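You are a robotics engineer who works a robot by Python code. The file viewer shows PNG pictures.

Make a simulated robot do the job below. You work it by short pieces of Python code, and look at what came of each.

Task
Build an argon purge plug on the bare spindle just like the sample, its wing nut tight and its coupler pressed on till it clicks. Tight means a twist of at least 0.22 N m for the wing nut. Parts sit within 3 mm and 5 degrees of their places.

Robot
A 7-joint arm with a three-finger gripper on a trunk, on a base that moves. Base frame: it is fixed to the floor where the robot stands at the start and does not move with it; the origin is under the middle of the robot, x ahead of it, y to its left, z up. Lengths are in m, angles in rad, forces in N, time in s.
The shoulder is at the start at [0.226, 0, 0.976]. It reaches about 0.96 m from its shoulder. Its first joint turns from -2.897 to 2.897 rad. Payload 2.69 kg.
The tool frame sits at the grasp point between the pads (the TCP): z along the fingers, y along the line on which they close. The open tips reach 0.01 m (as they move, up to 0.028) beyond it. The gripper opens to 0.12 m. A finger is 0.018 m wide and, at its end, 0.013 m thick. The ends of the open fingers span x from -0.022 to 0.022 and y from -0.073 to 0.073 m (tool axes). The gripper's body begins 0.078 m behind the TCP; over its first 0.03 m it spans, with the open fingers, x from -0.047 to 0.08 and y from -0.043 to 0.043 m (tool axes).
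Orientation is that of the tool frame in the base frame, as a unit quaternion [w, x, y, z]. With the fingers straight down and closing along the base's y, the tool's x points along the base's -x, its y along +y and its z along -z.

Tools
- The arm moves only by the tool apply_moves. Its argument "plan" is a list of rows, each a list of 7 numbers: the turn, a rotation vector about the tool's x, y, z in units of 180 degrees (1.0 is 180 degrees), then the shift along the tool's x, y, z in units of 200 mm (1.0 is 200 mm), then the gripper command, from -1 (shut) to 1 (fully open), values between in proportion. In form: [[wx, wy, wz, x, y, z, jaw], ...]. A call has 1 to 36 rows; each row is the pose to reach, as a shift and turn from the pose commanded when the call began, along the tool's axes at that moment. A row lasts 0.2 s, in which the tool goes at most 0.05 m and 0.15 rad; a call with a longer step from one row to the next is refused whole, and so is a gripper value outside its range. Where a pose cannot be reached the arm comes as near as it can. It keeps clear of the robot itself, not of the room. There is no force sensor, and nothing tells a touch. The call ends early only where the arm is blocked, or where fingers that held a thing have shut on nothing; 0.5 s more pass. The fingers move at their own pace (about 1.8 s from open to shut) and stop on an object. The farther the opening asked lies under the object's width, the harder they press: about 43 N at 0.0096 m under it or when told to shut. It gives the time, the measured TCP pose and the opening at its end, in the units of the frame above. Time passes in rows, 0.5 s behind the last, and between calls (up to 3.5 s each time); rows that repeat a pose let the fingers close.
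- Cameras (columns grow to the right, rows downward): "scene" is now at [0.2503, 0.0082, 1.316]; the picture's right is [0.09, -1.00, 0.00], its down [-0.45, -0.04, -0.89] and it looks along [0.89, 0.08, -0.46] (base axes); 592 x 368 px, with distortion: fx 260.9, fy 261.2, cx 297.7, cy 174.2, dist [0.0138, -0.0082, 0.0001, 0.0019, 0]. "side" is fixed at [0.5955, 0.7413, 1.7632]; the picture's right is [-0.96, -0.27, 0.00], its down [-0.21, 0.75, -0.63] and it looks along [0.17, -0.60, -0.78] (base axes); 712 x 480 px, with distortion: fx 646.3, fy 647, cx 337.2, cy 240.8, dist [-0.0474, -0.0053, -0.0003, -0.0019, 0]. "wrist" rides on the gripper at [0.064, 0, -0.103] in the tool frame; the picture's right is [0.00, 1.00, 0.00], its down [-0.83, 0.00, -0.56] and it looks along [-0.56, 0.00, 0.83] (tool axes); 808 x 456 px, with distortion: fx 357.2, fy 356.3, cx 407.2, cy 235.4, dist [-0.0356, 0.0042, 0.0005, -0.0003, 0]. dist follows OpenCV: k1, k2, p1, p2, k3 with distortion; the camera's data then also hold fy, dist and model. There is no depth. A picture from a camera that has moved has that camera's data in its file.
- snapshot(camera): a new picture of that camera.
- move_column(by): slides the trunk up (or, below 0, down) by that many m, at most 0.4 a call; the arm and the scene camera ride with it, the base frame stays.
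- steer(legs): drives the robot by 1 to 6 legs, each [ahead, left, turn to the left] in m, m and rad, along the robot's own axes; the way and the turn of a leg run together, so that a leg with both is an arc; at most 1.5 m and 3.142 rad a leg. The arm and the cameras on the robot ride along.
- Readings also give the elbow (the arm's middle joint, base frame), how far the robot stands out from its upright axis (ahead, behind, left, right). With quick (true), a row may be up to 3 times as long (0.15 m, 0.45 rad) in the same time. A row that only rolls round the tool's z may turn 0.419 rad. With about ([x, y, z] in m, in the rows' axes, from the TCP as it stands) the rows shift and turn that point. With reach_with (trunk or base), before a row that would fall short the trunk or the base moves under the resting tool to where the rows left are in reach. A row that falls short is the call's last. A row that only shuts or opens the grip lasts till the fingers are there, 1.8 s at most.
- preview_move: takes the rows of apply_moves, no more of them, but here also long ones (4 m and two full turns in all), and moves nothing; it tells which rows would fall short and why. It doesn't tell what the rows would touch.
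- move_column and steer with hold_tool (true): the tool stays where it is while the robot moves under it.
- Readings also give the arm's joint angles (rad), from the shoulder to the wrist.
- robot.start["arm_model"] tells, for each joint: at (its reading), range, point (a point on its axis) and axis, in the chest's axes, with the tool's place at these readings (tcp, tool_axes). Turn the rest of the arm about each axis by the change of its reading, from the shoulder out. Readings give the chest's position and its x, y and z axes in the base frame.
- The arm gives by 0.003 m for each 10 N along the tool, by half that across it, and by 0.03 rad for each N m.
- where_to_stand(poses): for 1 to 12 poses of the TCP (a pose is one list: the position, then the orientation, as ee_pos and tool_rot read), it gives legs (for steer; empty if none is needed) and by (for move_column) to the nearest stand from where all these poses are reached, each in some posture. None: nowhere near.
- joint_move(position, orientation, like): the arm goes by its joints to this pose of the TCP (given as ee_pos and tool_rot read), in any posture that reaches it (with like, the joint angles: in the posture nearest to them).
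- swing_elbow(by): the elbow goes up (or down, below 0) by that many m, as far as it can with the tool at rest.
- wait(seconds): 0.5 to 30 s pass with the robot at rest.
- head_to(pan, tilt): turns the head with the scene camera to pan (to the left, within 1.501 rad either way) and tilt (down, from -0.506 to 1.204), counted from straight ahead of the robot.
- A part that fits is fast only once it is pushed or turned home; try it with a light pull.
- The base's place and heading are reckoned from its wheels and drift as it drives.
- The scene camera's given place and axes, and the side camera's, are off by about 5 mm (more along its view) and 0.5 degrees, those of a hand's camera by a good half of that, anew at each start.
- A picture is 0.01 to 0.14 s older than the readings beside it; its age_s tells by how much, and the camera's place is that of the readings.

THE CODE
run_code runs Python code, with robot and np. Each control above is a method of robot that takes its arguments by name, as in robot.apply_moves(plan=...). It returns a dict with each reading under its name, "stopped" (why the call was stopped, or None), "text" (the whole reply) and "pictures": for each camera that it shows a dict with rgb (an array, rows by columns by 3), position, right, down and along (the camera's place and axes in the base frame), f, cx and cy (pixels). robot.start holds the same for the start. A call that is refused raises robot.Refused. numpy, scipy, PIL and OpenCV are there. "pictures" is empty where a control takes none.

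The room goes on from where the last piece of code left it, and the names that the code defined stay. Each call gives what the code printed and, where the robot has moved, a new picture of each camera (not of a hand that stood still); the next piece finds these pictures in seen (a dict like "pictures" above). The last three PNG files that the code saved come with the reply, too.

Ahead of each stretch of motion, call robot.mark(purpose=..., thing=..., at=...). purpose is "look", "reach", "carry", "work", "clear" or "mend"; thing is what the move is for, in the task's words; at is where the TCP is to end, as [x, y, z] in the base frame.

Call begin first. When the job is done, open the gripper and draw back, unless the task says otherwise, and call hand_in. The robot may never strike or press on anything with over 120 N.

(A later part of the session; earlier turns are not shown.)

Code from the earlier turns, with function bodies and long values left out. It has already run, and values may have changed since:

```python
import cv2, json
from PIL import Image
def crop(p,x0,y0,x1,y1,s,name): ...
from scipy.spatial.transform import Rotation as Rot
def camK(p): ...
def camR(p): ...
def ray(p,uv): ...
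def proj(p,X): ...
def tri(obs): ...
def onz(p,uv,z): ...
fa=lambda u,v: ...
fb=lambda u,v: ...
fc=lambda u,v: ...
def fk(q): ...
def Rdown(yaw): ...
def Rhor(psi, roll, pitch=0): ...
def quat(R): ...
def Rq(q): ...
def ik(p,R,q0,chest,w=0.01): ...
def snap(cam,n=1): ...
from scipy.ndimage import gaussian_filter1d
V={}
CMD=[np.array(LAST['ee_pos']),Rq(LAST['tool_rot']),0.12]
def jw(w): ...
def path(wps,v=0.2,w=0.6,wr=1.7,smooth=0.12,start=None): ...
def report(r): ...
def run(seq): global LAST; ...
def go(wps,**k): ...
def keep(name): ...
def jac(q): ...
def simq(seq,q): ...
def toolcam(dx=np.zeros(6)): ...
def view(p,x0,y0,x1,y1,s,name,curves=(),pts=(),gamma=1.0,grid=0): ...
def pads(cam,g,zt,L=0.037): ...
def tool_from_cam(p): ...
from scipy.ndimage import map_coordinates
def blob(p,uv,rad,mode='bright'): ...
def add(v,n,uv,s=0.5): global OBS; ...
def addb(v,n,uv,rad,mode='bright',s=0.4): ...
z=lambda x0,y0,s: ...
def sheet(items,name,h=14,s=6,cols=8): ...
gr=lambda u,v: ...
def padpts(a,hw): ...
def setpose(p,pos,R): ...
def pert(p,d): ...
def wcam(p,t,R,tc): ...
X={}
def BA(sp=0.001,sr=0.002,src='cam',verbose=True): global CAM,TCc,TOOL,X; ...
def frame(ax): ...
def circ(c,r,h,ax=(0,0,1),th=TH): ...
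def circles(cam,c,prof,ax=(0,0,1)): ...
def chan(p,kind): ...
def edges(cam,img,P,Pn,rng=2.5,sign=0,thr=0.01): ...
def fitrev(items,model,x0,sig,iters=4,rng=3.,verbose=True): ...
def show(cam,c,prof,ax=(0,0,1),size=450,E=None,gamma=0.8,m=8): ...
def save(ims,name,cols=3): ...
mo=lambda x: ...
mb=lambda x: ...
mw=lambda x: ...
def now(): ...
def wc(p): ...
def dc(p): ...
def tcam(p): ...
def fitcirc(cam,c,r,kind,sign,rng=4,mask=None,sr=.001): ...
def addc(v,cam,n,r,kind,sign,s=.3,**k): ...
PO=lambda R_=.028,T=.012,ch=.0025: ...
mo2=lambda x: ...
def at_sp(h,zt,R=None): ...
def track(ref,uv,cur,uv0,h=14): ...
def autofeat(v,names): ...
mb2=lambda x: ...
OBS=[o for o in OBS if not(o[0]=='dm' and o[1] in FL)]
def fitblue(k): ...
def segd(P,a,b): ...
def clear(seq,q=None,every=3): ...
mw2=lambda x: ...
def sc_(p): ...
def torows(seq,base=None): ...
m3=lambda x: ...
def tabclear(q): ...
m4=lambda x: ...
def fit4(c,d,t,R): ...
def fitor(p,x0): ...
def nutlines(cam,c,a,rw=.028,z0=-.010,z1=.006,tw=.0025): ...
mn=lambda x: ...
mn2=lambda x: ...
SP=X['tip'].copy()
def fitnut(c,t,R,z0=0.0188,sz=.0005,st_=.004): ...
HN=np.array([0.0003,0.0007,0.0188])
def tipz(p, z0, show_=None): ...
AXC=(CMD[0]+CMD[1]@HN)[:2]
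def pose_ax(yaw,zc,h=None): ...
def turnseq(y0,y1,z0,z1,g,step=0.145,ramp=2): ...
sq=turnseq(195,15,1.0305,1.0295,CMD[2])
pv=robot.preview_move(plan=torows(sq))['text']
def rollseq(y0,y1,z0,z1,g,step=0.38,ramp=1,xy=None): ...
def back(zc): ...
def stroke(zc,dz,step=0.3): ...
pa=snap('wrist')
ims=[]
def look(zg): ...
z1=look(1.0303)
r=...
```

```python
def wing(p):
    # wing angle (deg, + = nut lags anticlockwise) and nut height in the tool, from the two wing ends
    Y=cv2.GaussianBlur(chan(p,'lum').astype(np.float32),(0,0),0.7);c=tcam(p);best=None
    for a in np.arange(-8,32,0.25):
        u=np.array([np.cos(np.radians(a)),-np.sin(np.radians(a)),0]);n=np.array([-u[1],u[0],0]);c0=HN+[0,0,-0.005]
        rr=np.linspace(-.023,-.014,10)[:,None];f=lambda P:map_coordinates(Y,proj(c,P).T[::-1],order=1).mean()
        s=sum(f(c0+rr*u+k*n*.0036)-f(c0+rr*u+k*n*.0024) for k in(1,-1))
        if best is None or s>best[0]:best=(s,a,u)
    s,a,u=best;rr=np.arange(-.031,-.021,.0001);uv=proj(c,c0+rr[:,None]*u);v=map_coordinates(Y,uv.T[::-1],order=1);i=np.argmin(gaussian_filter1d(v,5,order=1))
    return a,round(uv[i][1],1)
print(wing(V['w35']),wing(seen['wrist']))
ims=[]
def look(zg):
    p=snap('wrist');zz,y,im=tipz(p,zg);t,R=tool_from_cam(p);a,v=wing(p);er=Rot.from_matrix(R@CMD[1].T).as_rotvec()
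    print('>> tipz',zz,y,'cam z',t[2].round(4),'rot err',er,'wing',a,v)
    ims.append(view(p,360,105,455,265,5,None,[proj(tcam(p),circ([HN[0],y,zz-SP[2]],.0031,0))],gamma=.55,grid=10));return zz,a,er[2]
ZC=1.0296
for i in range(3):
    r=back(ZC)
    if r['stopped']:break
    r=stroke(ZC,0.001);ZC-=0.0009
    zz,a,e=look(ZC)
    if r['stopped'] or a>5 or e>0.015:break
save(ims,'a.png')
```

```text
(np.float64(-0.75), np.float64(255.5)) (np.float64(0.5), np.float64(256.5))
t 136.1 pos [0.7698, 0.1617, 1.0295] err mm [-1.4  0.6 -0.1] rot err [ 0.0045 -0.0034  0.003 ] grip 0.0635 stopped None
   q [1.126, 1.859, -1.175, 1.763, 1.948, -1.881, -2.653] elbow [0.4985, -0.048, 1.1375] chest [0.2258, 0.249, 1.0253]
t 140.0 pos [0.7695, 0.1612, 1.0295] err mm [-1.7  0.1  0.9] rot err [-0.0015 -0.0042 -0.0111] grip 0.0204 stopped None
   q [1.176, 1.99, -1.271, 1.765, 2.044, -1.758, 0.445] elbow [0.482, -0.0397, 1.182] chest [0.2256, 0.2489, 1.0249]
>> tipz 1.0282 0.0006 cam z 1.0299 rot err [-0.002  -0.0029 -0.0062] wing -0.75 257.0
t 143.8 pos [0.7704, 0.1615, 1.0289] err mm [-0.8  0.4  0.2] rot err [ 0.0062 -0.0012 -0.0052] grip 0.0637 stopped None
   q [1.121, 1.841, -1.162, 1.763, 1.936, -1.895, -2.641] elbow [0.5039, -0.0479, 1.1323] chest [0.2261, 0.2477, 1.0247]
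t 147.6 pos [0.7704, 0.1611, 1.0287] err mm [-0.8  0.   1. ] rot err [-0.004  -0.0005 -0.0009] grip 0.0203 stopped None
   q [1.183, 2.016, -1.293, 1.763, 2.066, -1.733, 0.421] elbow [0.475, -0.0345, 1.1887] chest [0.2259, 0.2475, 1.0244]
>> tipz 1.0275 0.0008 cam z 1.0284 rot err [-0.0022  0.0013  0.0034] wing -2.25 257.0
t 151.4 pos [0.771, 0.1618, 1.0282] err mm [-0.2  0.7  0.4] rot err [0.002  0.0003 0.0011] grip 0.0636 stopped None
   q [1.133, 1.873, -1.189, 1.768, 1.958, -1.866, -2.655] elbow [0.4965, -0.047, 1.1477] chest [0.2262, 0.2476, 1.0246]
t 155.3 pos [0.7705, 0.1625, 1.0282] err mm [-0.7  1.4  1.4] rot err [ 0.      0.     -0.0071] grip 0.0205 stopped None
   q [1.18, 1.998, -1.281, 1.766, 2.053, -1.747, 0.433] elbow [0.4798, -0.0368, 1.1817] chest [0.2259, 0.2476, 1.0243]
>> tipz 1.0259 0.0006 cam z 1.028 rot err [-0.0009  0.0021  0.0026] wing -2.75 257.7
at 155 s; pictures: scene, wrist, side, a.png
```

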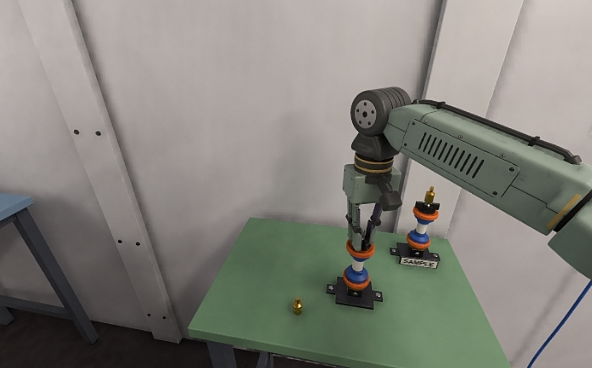

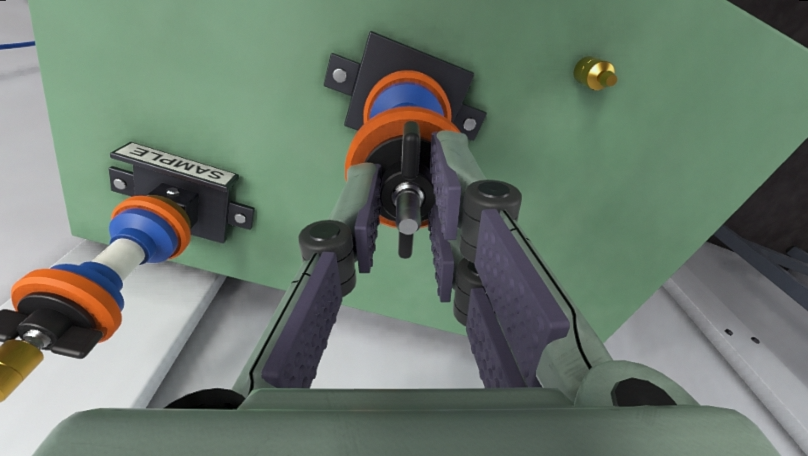

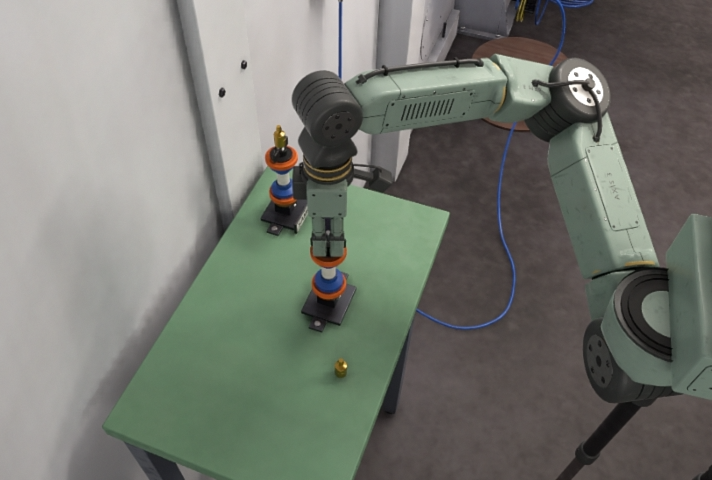

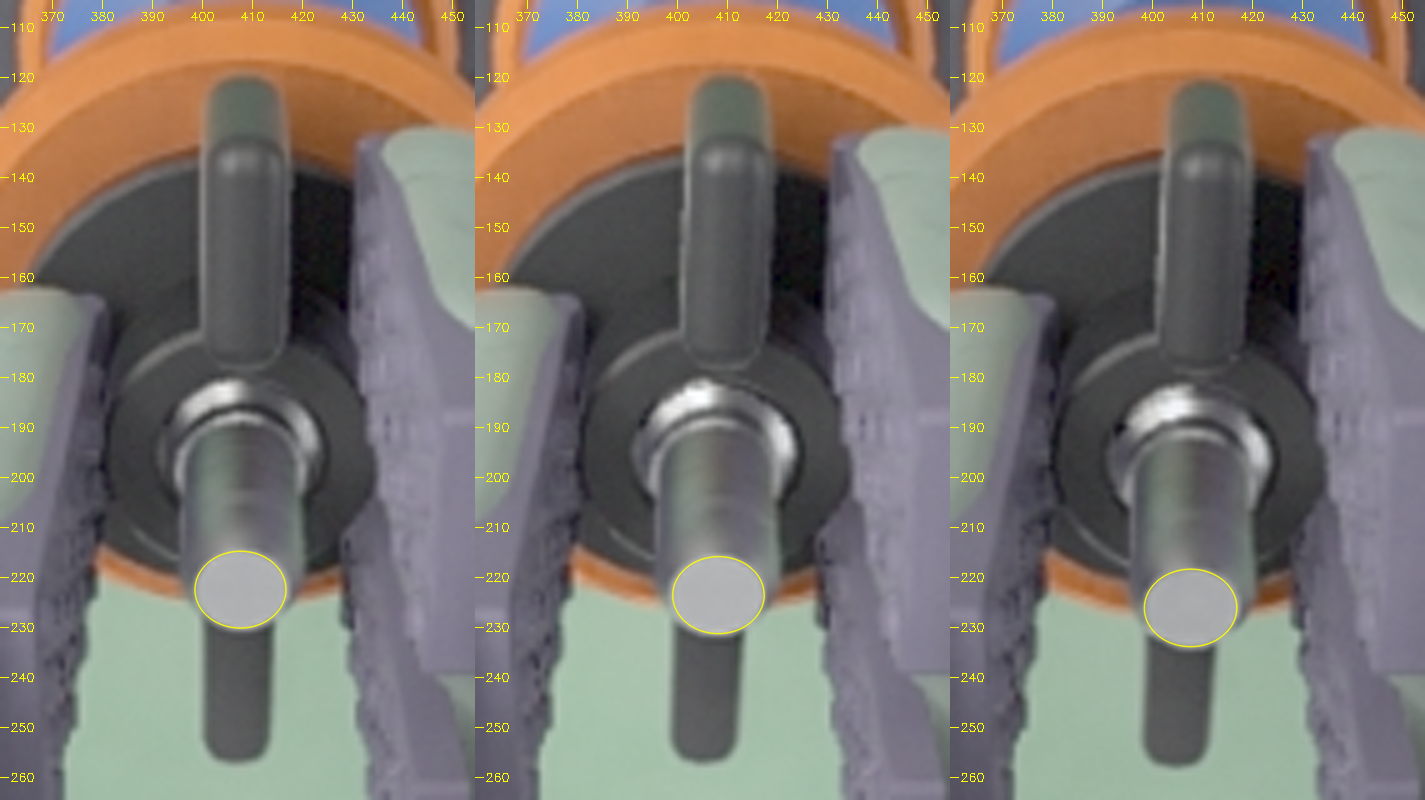

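```python
keep('36')
for v in('w35','w36'):autofeat(v,['sc1','sc2','sc3','sc4'])
add('w35','tip',(407.9,217.0),.3);add('w36','tip',(407.7,226.1),.3)
BA(sp=.001,sr=.003,verbose=False);SP=X['tip'].copy();print(SP,X['samp_top'],X['ortop'],TOOL['w35'][0],TOOL['w36'][0],X['coupler'])
SA=X['samp_top'].copy();ims=[]
vs=('w2','w35','w36','dm')
x,E=fitrev([(CAM[v],'RG',1,[0,1,2,3],'sil') for v in vs],mo2,[*SA[:2],.9916,0,0,.028,.0117],[.0005,.0005,.003,.0001,.0001,.001,.001],rng=3)
prof=[(.0196,.9916),(.0196,.9951),(.0108,1.0071),(.006,1.0113),(.0102,SA[2]-.039)]
for v in vs: ims.append(show(CAM[v],[*SA[:2],0],prof,size=650,gamma=.5,m=14))
save(ims,'a.png',2)
```

```text
cost 48.76114088268747 280
[0.7711 0.1614 1.0301] [ 0.9065 -0.0119  1.0568] [0.7712 0.162  0.9914] [0.7704 0.1606 1.0336] [0.77   0.1605 1.0283] [0.7161 0.2852 0.8869]
fit [906.56 -11.92 992.51  -0.01  -0.01  27.93  12.28] sd [0.17 0.13 0.16 0.1  0.1  0.06 0.15] med 0.33 424
at 155 s; pictures: a.png
```

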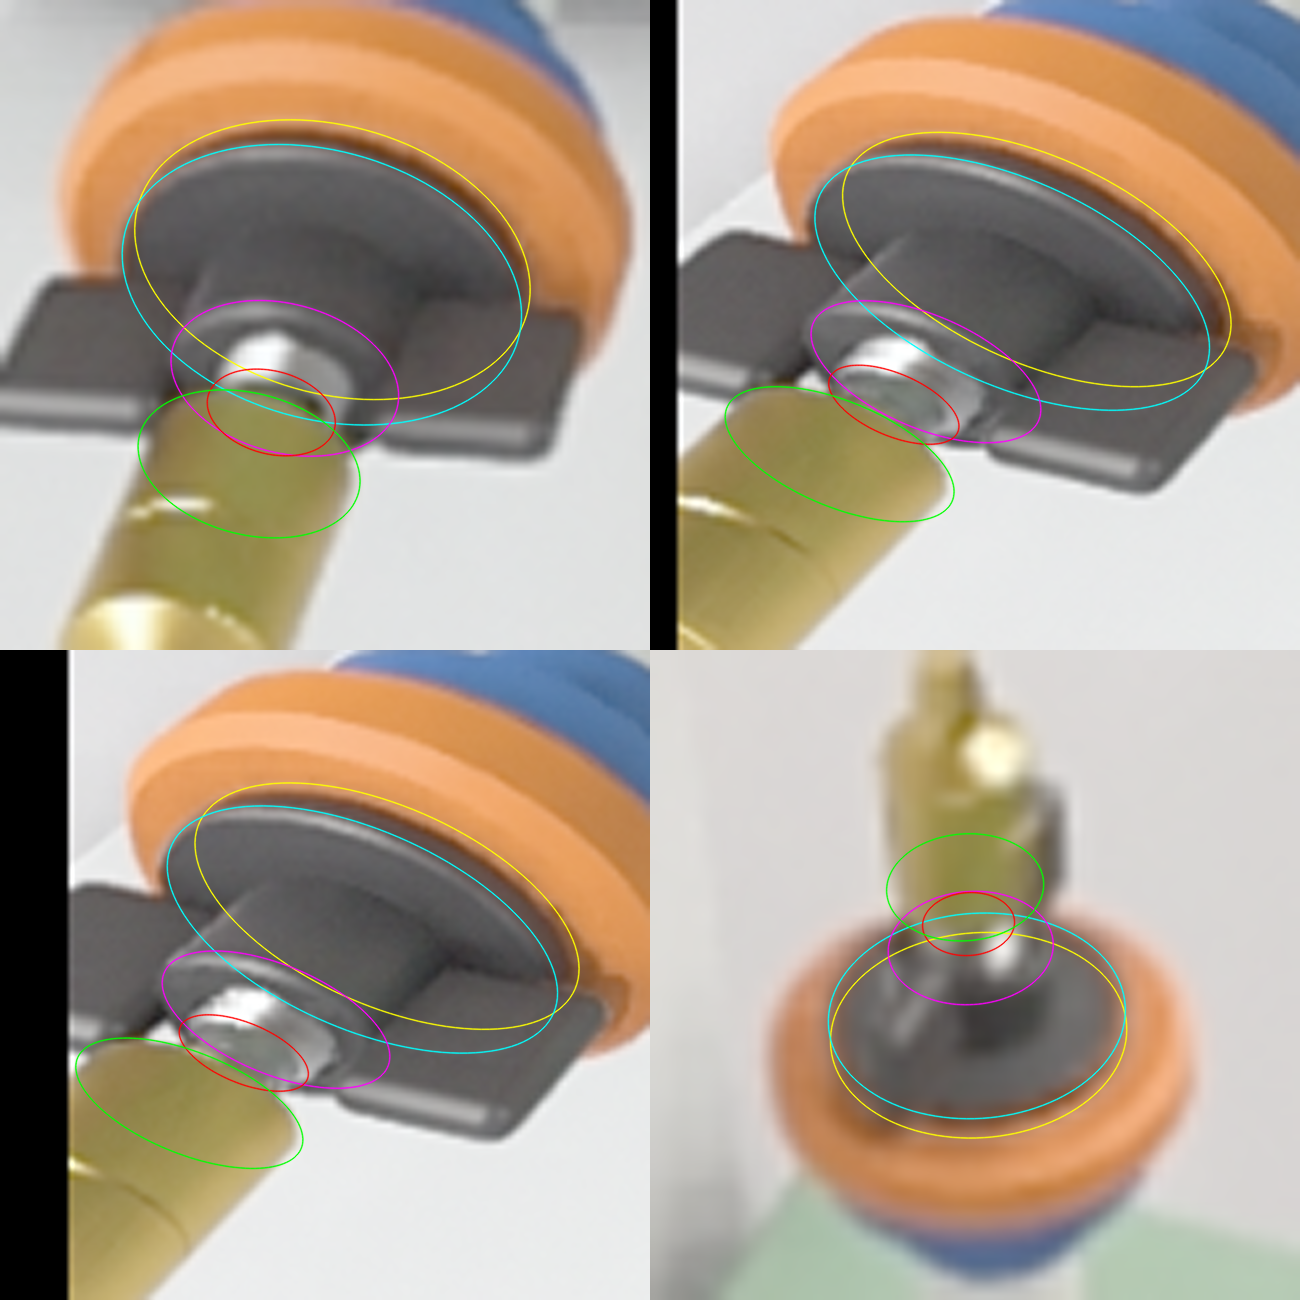

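```python
ims=[]
sq=rollseq(15,-110,1.0269,1.0264,0.0125,step=0.22);pv=robot.preview_move(plan=torows(sq))['text'];print(pv)
if pv.startswith('every'):
    r=run(sq);zz,a,e=look(1.026);YAW=-110
    if not r['stopped'] and a<2 and e<0.015:
        ZC=1.0272;p,R=np.r_[AXC,ZC],Rdown(YAW)
        r=run([(p,R,0.03),(p,R,0.064),(p,R,0.064)]+rollseq(YAW,79,ZC,ZC,0.064));YAW=79
save(ims,'a.png')
```

```text
every row is in reach
t 157.9 pos [0.7701, 0.1633, 1.0275] err mm [-1.1  2.2  1.1] rot err [ 0.0033  0.0023 -0.008 ] grip 0.0205 stopped None
   q [1.192, 2.044, -1.314, 1.766, 2.091, -1.703, 2.595] elbow [0.4746, -0.0337, 1.1967] chest [0.2258, 0.2479, 1.0242]
>> tipz 1.0252 0.0006 cam z 1.0259 rot err [ 0.0033  0.0004 -0.0032] wing -3.25 258.3
t 161.7 pos [0.7714, 0.1618, 1.0266] err mm [ 0.2  0.7 -0.6] rot err [0.0031 0.0025 0.0022] grip 0.0633 stopped None
   q [1.133, 1.873, -1.19, 1.765, 1.958, -1.866, -0.634] elbow [0.4987, -0.0422, 1.1483] chest [0.2263, 0.2476, 1.025]
at 162 s; pictures: scene, wrist, side, a.png
```

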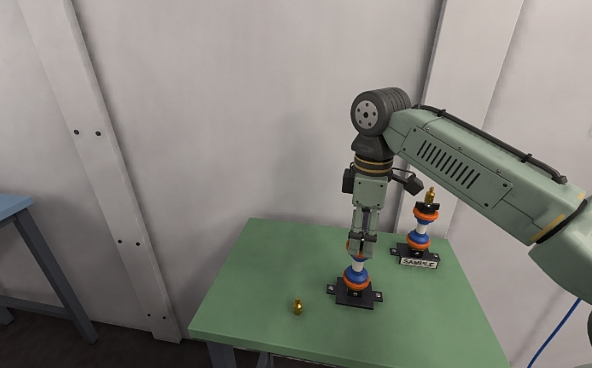

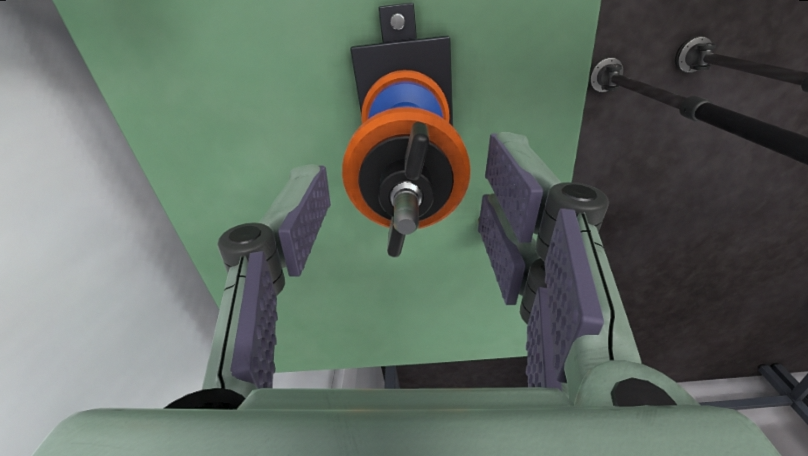

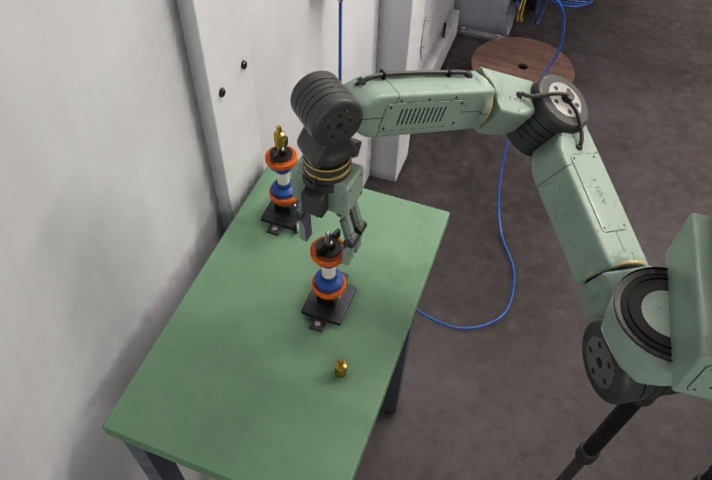

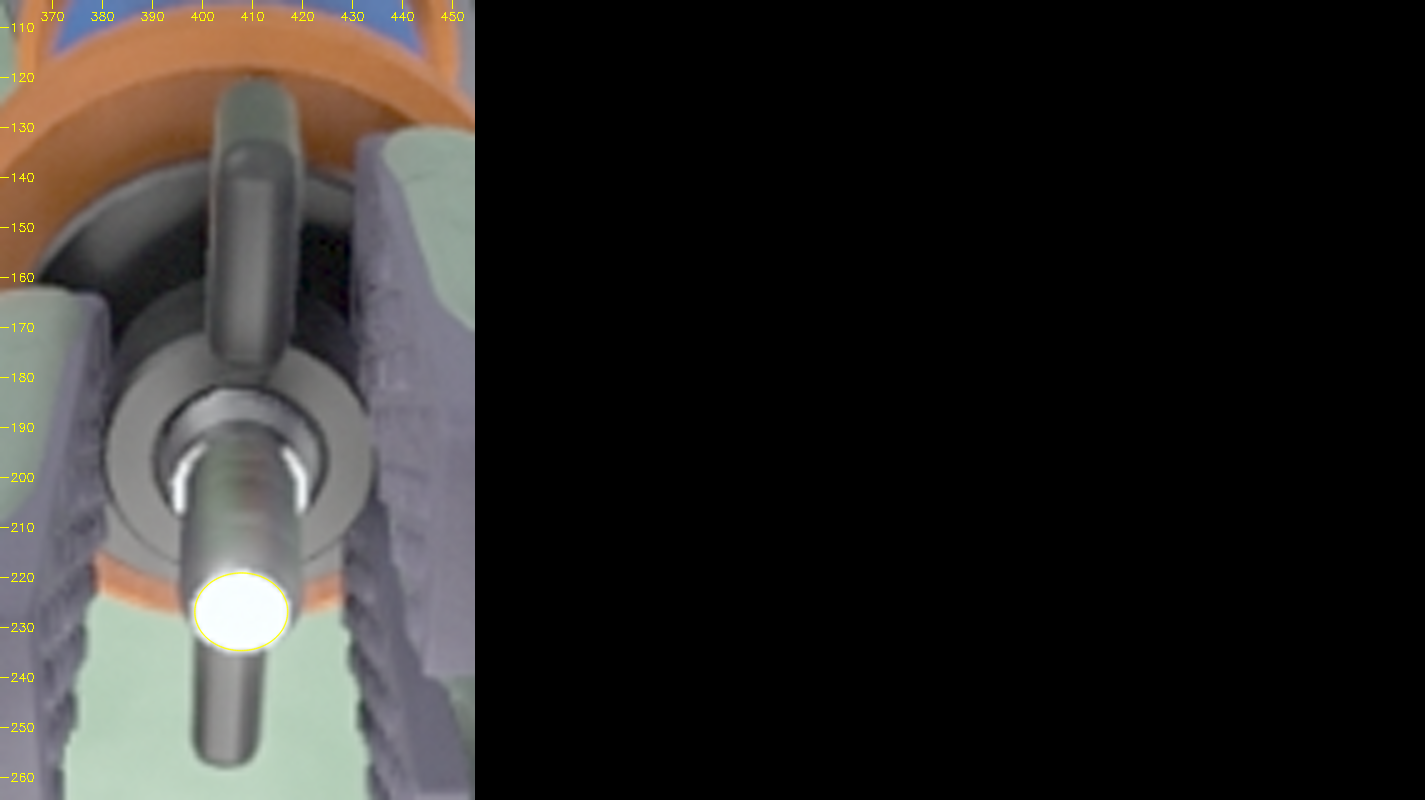

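```python
def wing(p):
    Y=cv2.GaussianBlur(np.log(np.asarray(p['rgb'],np.float32)+8),(0,0),0.7)[...,1];c=tcam(p);best=None
    for a in np.arange(-18,24,0.25):
        u=np.array([np.cos(np.radians(a)),-np.sin(np.radians(a)),0]);n=np.array([-u[1],u[0],0]);c0=HN+[0,0,-0.006]
        rr=np.linspace(-.024,-.016,10)[:,None];f=lambda P:map_coordinates(Y,proj(c,P).T[::-1],order=1).mean()
        s=sum(f(c0+rr*u+k*n*.0036)-f(c0+rr*u+k*n*.0024) for k in(1,-1))
        if best is None or s>best[0]:best=(s,a,u)
    return best[1],round(best[0],2)
a0=wing(seen['wrist'])[0];print('start',a0)
ims=[];GN=0.0125
def steps(first=True,lim=-112):
    global YAW,ZC,r
    while YAW-30>=lim:
        sq=([(CMD[0],CMD[1],GN)] if first else [])+rollseq(YAW,YAW-30,ZC,ZC-.00015,GN,step=0.2,ramp=1);first=False
        r=run(sq);YAW-=30;ZC-=.00015
        zz,a,e=look(1.026)
        if r['stopped'] or a-a0>3 or e>0.016:return True
print(steps(),YAW)
save(ims,'a.png')
```

```text
start -14.0
t 163.9 pos [0.7715, 0.1616, 1.0265] err mm [ 0.3  0.5 -0.5] rot err [ 0.0008 -0.0018 -0.0013] grip 0.0205 stopped None
   q [1.162, 1.948, -1.246, 1.765, 2.014, -1.792, -0.14] elbow [0.4867, -0.0422, 1.167] chest [0.2261, 0.2482, 1.0241]
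>> tipz 1.0255 0.0004 cam z 1.0271 rot err [0.0004 0.0008 0.0017] wing -13.0 1.48
t 165.0 pos [0.7712, 0.1616, 1.0264] err mm [-0.   0.5 -0.5] rot err [ 0.0003 -0.002  -0.0023] grip 0.0205 stopped None
   q [1.18, 1.995, -1.281, 1.768, 2.049, -1.745, 0.363] elbow [0.4805, -0.0361, 1.1843] chest [0.2257, 0.2479, 1.0272]
>> tipz 1.0254 0.0004 cam z 1.0262 rot err [-0.0002  0.0002 -0.0006] wing -13.25 1.78
t 166.1 pos [0.7709, 0.1617, 1.0262] err mm [-0.3  0.6 -0.5] rot err [ 0.      0.     -0.0044] grip 0.0205 stopped None
   q [1.187, 2.018, -1.295, 1.766, 2.068, -1.728, 0.876] elbow [0.4768, -0.0385, 1.1898] chest [0.2255, 0.248, 1.0247]
>> tipz 1.0253 0.0004 cam z 1.027 rot err [0.0008 0.0024 0.002 ] wing -13.25 1.7
t 167.2 pos [0.7714, 0.1601, 1.0271] err mm [ 0.2 -1.   0.5] rot err [-0.0026 -0.0012 -0.0083] grip 0.0205 stopped None
   q [1.176, 1.988, -1.278, 1.768, 2.046, -1.754, 1.419] elbow [0.4797, -0.0375, 1.1777] chest [0.2252, 0.2484, 1.0251]
>> tipz 1.0252 0.0004 cam z 1.0272 rot err [ 0.0026  0.0027 -0.003 ] wing -13.5 1.67
t 168.3 pos [0.7713, 0.1603, 1.0269] err mm [ 0.1 -0.8  0.5] rot err [ 0.0012  0.0016 -0.0062] grip 0.0205 stopped None
   q [1.182, 2.005, -1.288, 1.766, 2.059, -1.738, 1.932] elbow [0.4802, -0.0402, 1.1892] chest [0.2253, 0.2484, 1.0246]
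>> tipz 1.0252 0.0002 cam z 1.0263 rot err [ 0.0024  0.002  -0.0006] wing -13.75 1.89
t 169.4 pos [0.7713, 0.1606, 1.0268] err mm [ 0.1 -0.5  0.5] rot err [ 0.      0.     -0.0062] grip 0.0205 stopped None
   q [1.183, 2.002, -1.288, 1.772, 2.058, -1.737, 2.459] elbow [0.4802, -0.0402, 1.1892] chest [0.2256, 0.2483, 1.0254]
>> tipz 1.025 0.0004 cam z 1.0271 rot err [ 0.004   0.0007 -0.0021] wing -13.25 1.9
None -101
at 169 s; pictures: scene, wrist, side, a.png
```

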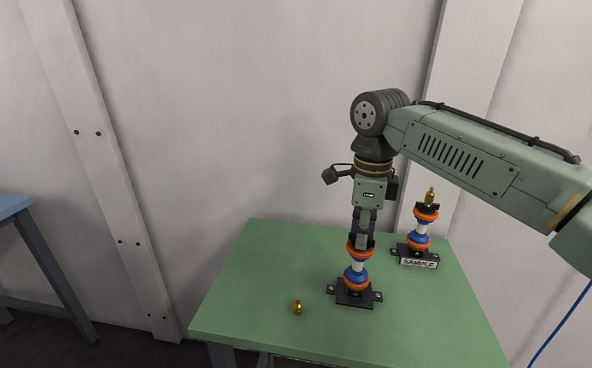

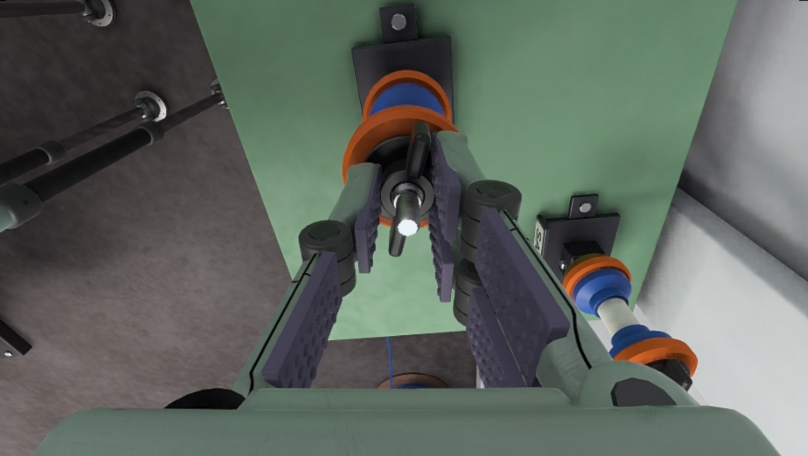

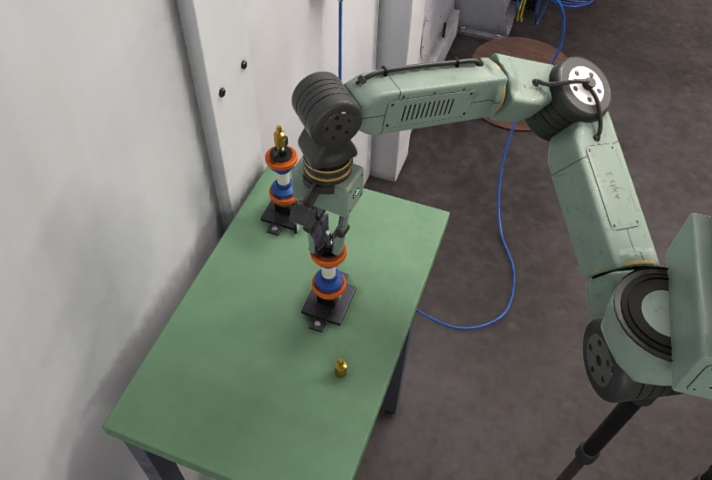

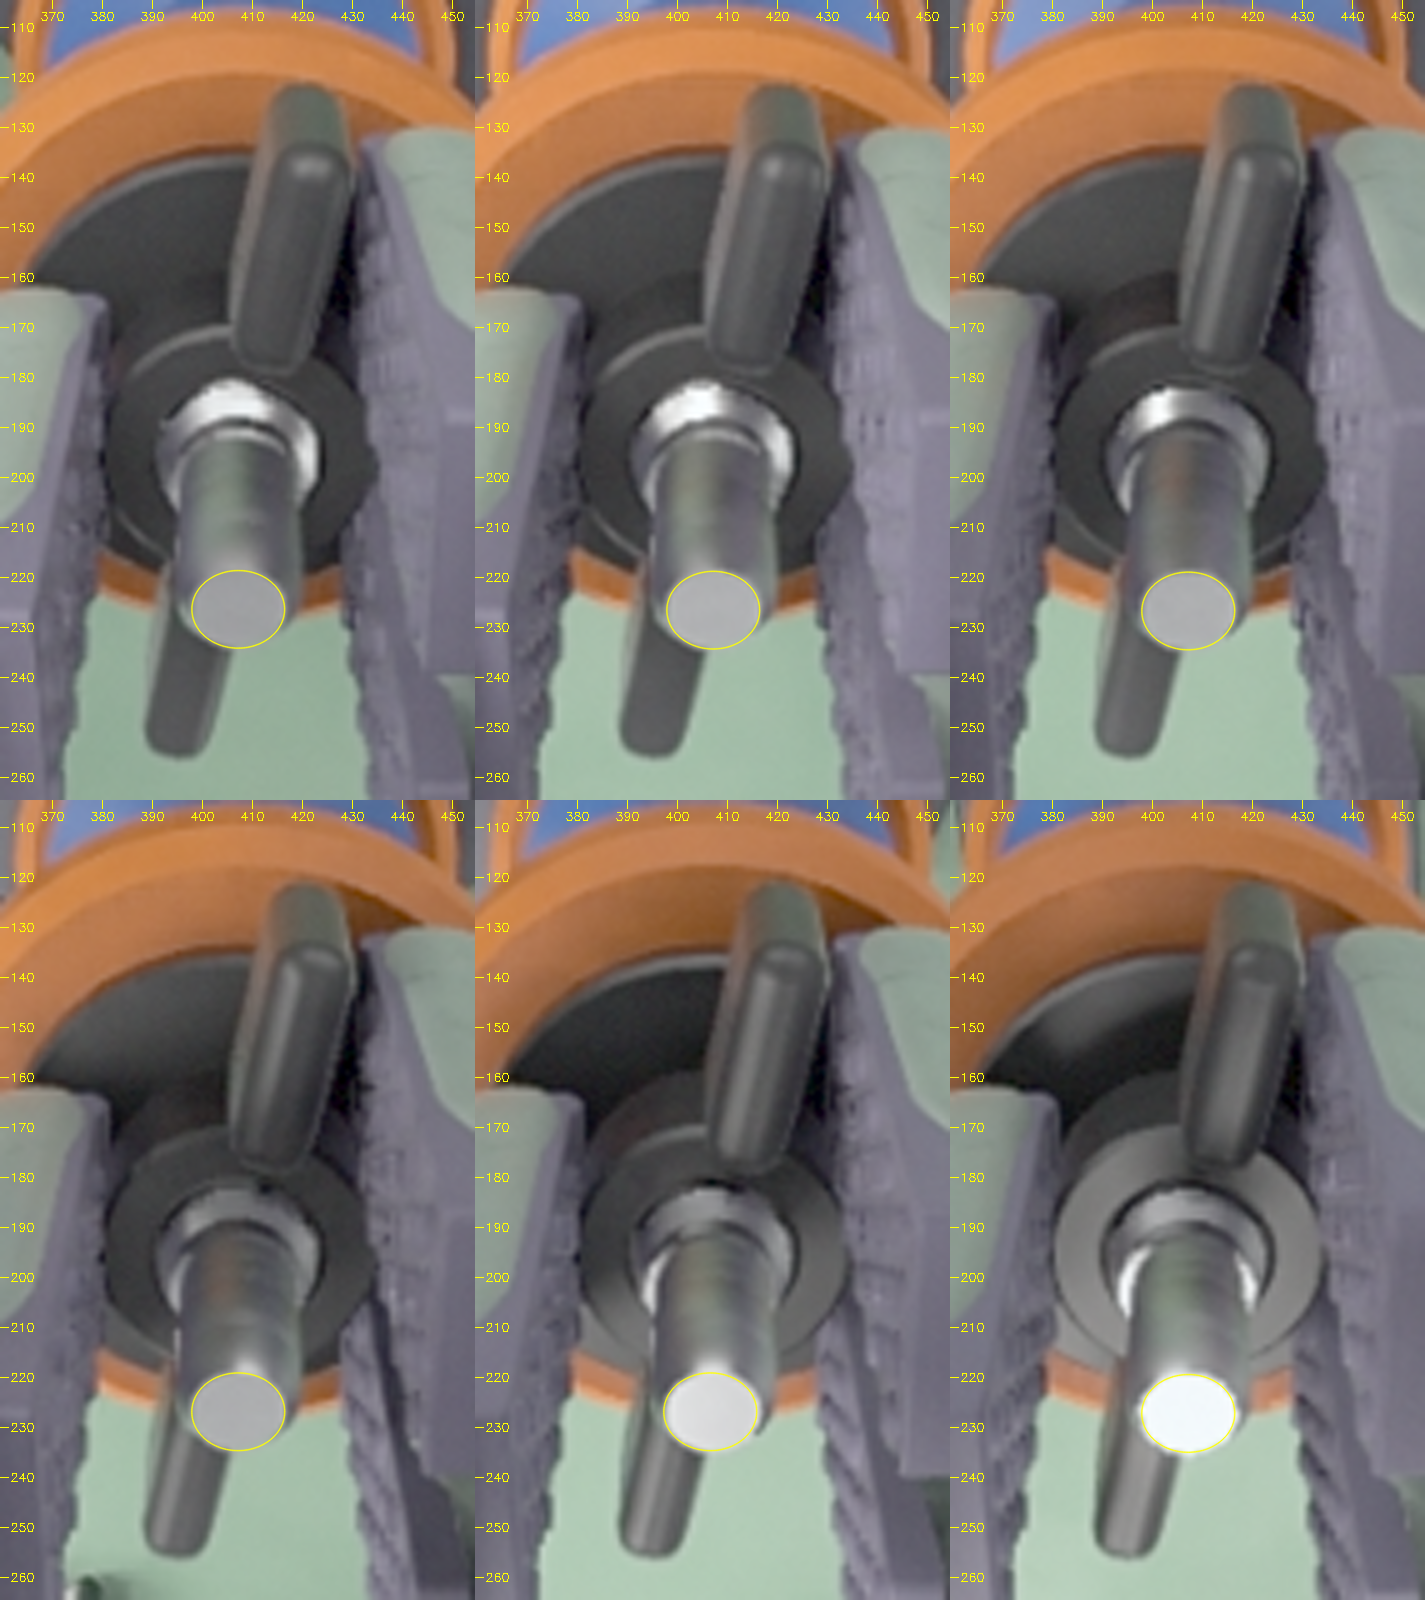

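```python
keep('37')
ZC=1.0266;p,R=np.r_[AXC,ZC],Rdown(YAW)
r=run([(p,R,0.03),(p,R,0.064),(p,R,0.064)]+rollseq(YAW,78,ZC,ZC,0.064));YAW=78
a0=wing(snap('wrist'))[0];print('start',a0);ims=[]
print(steps(),YAW)
save(ims,'a.png')
```

```text
t 173.3 pos [0.7712, 0.1611, 1.028] err mm [-0.   0.   1.4] rot err [ 0.0003  0.0028 -0.0031] grip 0.0635 stopped None
   q [1.126, 1.857, -1.182, 1.765, 1.948, -1.88, -0.606] elbow [0.5007, -0.0469, 1.1418] chest [0.2254, 0.2484, 1.0247]
start -13.25
t 175.5 pos [0.7715, 0.1607, 1.0277] err mm [ 0.3 -0.4  1.3] rot err [ 0.      0.     -0.0017] grip 0.0203 stopped None
   q [1.155, 1.927, -1.232, 1.765, 2.0, -1.808, -0.113] elbow [0.4926, -0.0439, 1.1597] chest [0.2251, 0.2493, 1.0252]
>> tipz 1.025 0.0004 cam z 1.0255 rot err [-0.0005  0.0011  0.003 ] wing -11.75 1.47
t 176.7 pos [0.7702, 0.1615, 1.0253] err mm [-1.   0.4 -1. ] rot err [ 0.0003 -0.002  -0.001 ] grip 0.0203 stopped None
   q [1.185, 2.007, -1.29, 1.766, 2.059, -1.733, 0.372] elbow [0.4763, -0.0378, 1.1865] chest [0.2252, 0.2493, 1.0248]
>> tipz 1.0247 0.0006 cam z 1.0259 rot err [-0.      0.0008  0.0045] wing -12.25 1.74
t 177.9 pos [0.7702, 0.1618, 1.0259] err mm [-1.   0.7 -0.2] rot err [ 0.002  -0.0002  0.0051] grip 0.0203 stopped None
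   q [1.173, 1.974, -1.269, 1.77, 2.037, -1.763, 0.906] elbow [0.482, -0.0402, 1.1787] chest [0.2261, 0.2499, 1.0262]
>> tipz 1.024 0.0004 cam z 1.025 rot err [0.0028 0.0042 0.0075] wing 15.75 1.57
True -12
at 178 s; pictures: scene, wrist, side, a.png
```

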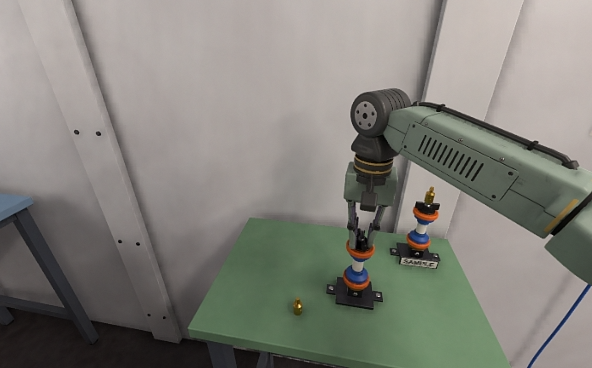

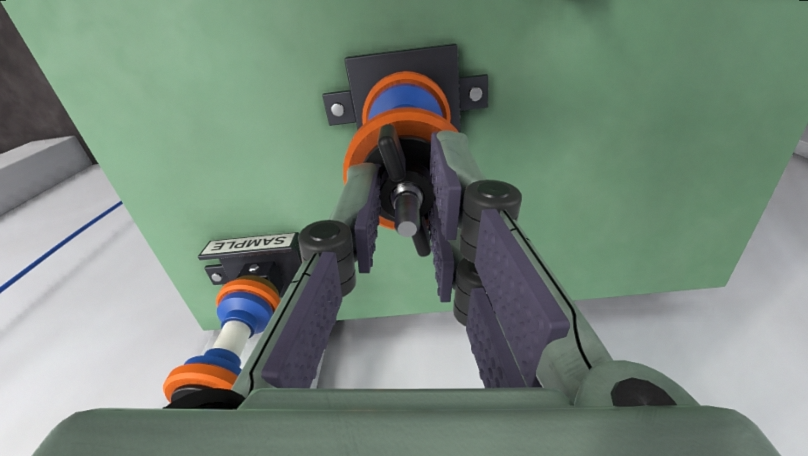

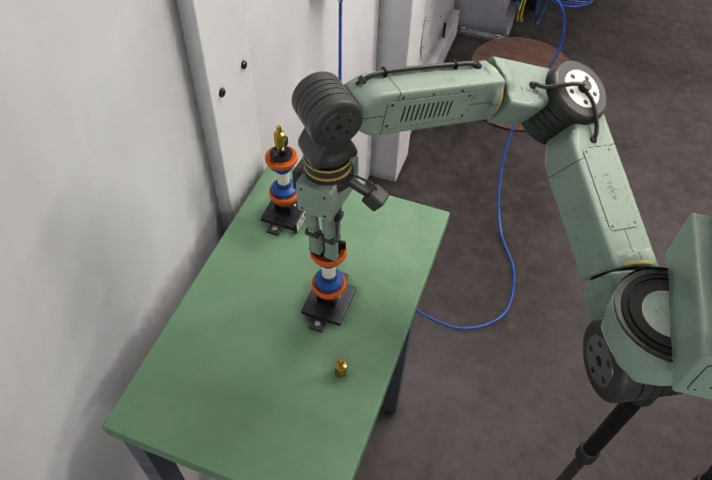

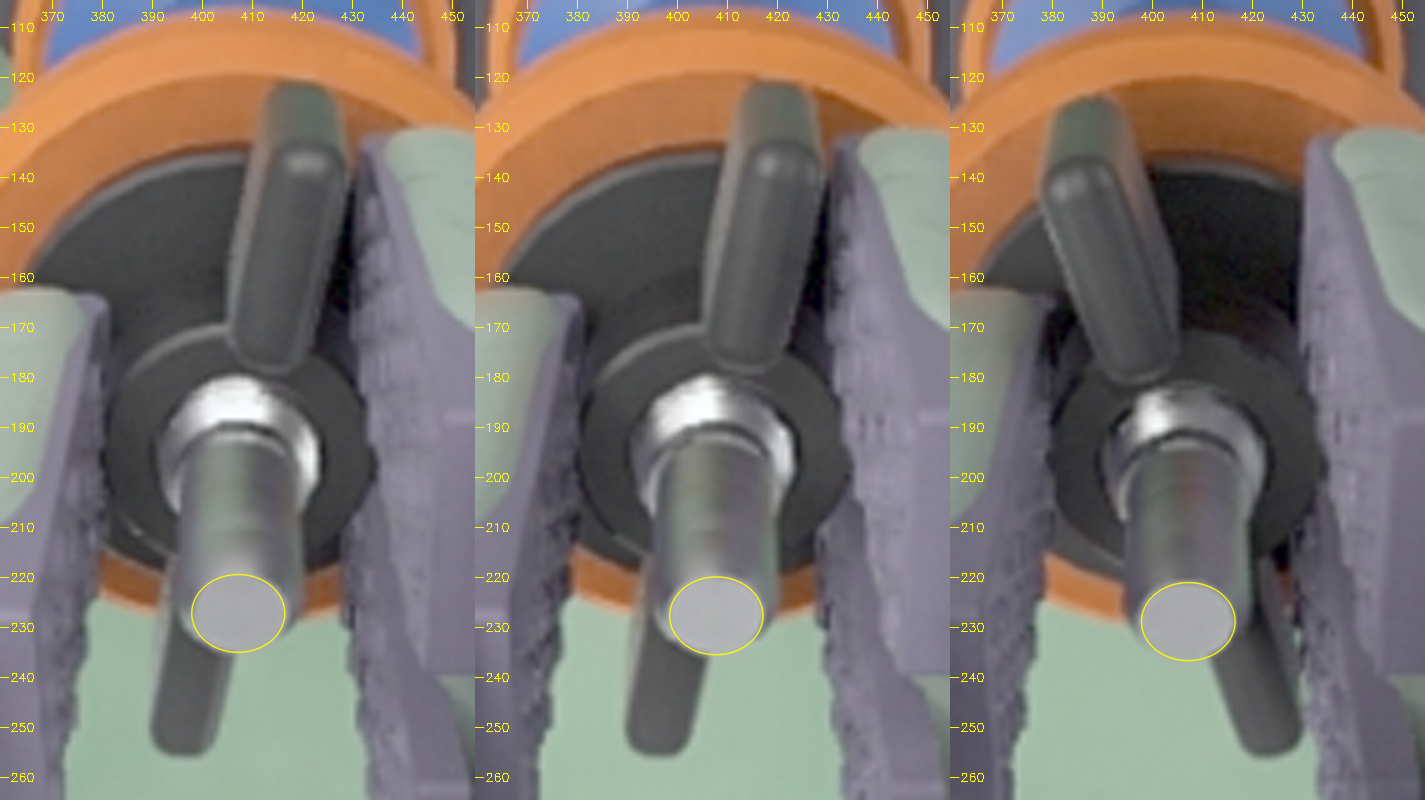

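```python
keep('38');ims=[]
r=run([(CMD[0],Rdown(YAW-1.5),GN),(CMD[0],Rdown(YAW-3),GN),(CMD[0],Rdown(YAW-4),GN)]);YAW-=4
look(1.025)
V['w39']=snap('wrist')
for v in('w38','w39'):autofeat(v,['sc1','sc2','sc4'])
for v,y in(('w38',-12),('w39',-16),('w36',15),('w35',15)):
    c=wcam(V[v],np.r_[AXC,1.027],Rdown(y),TCc);o={n:onz(c,uv,X[n][2]) for vv,n,uv,s in OBS if vv==v}
    an=lambda d:np.arctan2(d[1],d[0]);print(v,'yaw lag',round(an(X['sc1']-X['sc2'])-an(o['sc1']-o['sc2']),4),round(an(X['sc1']-X['sc4'])-an(o['sc1']-o['sc4']),4))
save(ims,'a.png',1)
```

```text
t 178.8 pos [0.7702, 0.162, 1.0259] err mm [-1.   0.9 -0.2] rot err [0.0006 0.004  0.0085] grip 0.0203 stopped None
   q [1.175, 1.983, -1.276, 1.768, 2.042, -1.758, 0.972] elbow [0.485, -0.0372, 1.1815] chest [0.226, 0.2499, 1.0262]
>> tipz 1.024 0.0002 cam z 1.0267 rot err [0.0028 0.0057 0.0114] wing 16.5 1.51
w38 yaw lag 0.0114 0.0094
w39 yaw lag 0.0136 0.0118
w36 yaw lag 0.0007 0.0006
w35 yaw lag 0.0089 0.0087
at 179 s; pictures: scene, wrist, side, a.png
```

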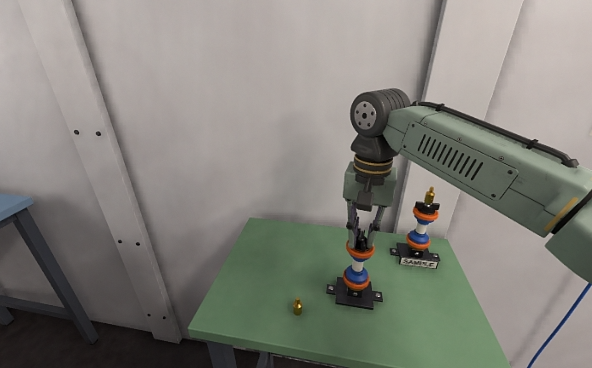

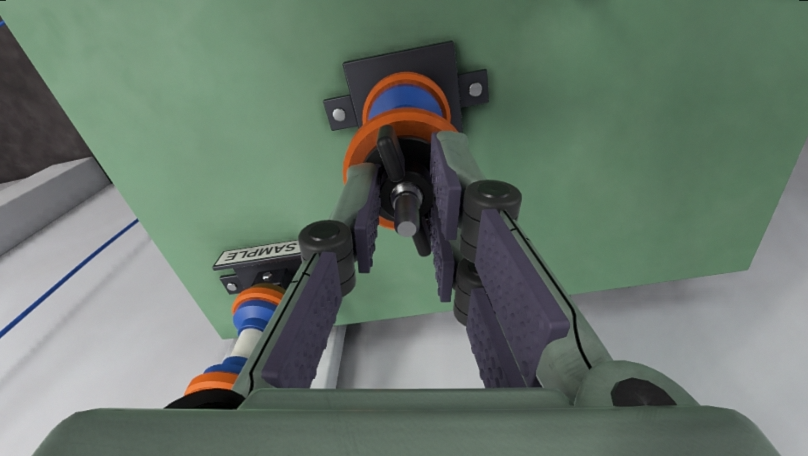

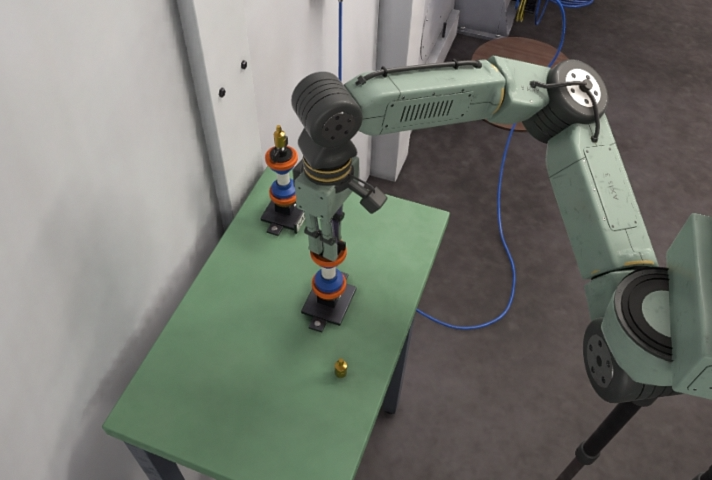

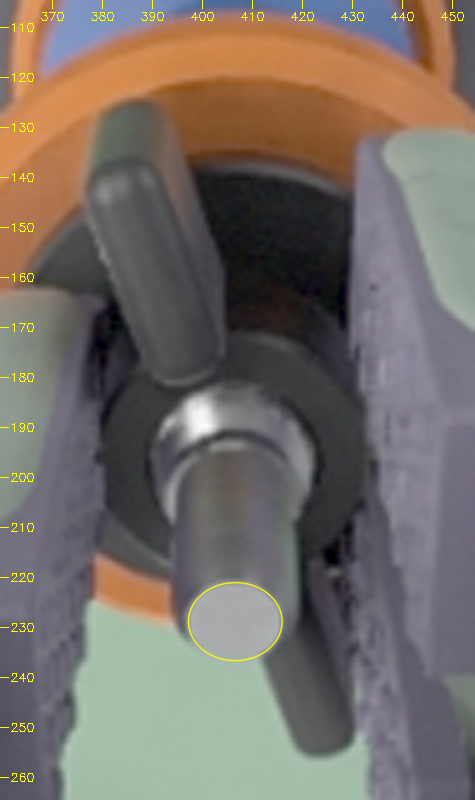

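```python
def lag(name):
    V[name]=snap('wrist');autofeat(name,['sc1','sc2','sc4'])
    c=wcam(V[name],np.r_[AXC,1.027],Rdown(YAW),TCc);o={n:onz(c,uv,X[n][2]) for vv,n,uv,s in OBS if vv==name}
    l=(an(X['sc1']-X['sc2'])-an(o['sc1']-o['sc2']),an(X['sc1']-X['sc4'])-an(o['sc1']-o['sc4']));print(name,'yaw lag',np.round(l,4));return l[0]
ims=[]
r=run([(CMD[0],Rdown(YAW-a),GN) for a in(1.5,3.5,5,6)]);YAW-=6
look(1.025);lag('w40');save(ims,'a.png',1)
```

```text
t 179.8 pos [0.7701, 0.1622, 1.0259] err mm [-1.1  1.1 -0.2] rot err [0.0008 0.0039 0.0119] grip 0.0208 stopped None
   q [1.178, 1.993, -1.283, 1.77, 2.051, -1.747, 1.065] elbow [0.4803, -0.038, 1.1836] chest [0.226, 0.2498, 1.0262]
>> tipz 1.0237 0.0 cam z 1.0252 rot err [0.0021 0.0046 0.0205] wing 17.0 1.51
w40 yaw lag [0.022 0.019]
at 180 s; pictures: scene, wrist, side, a.png
```

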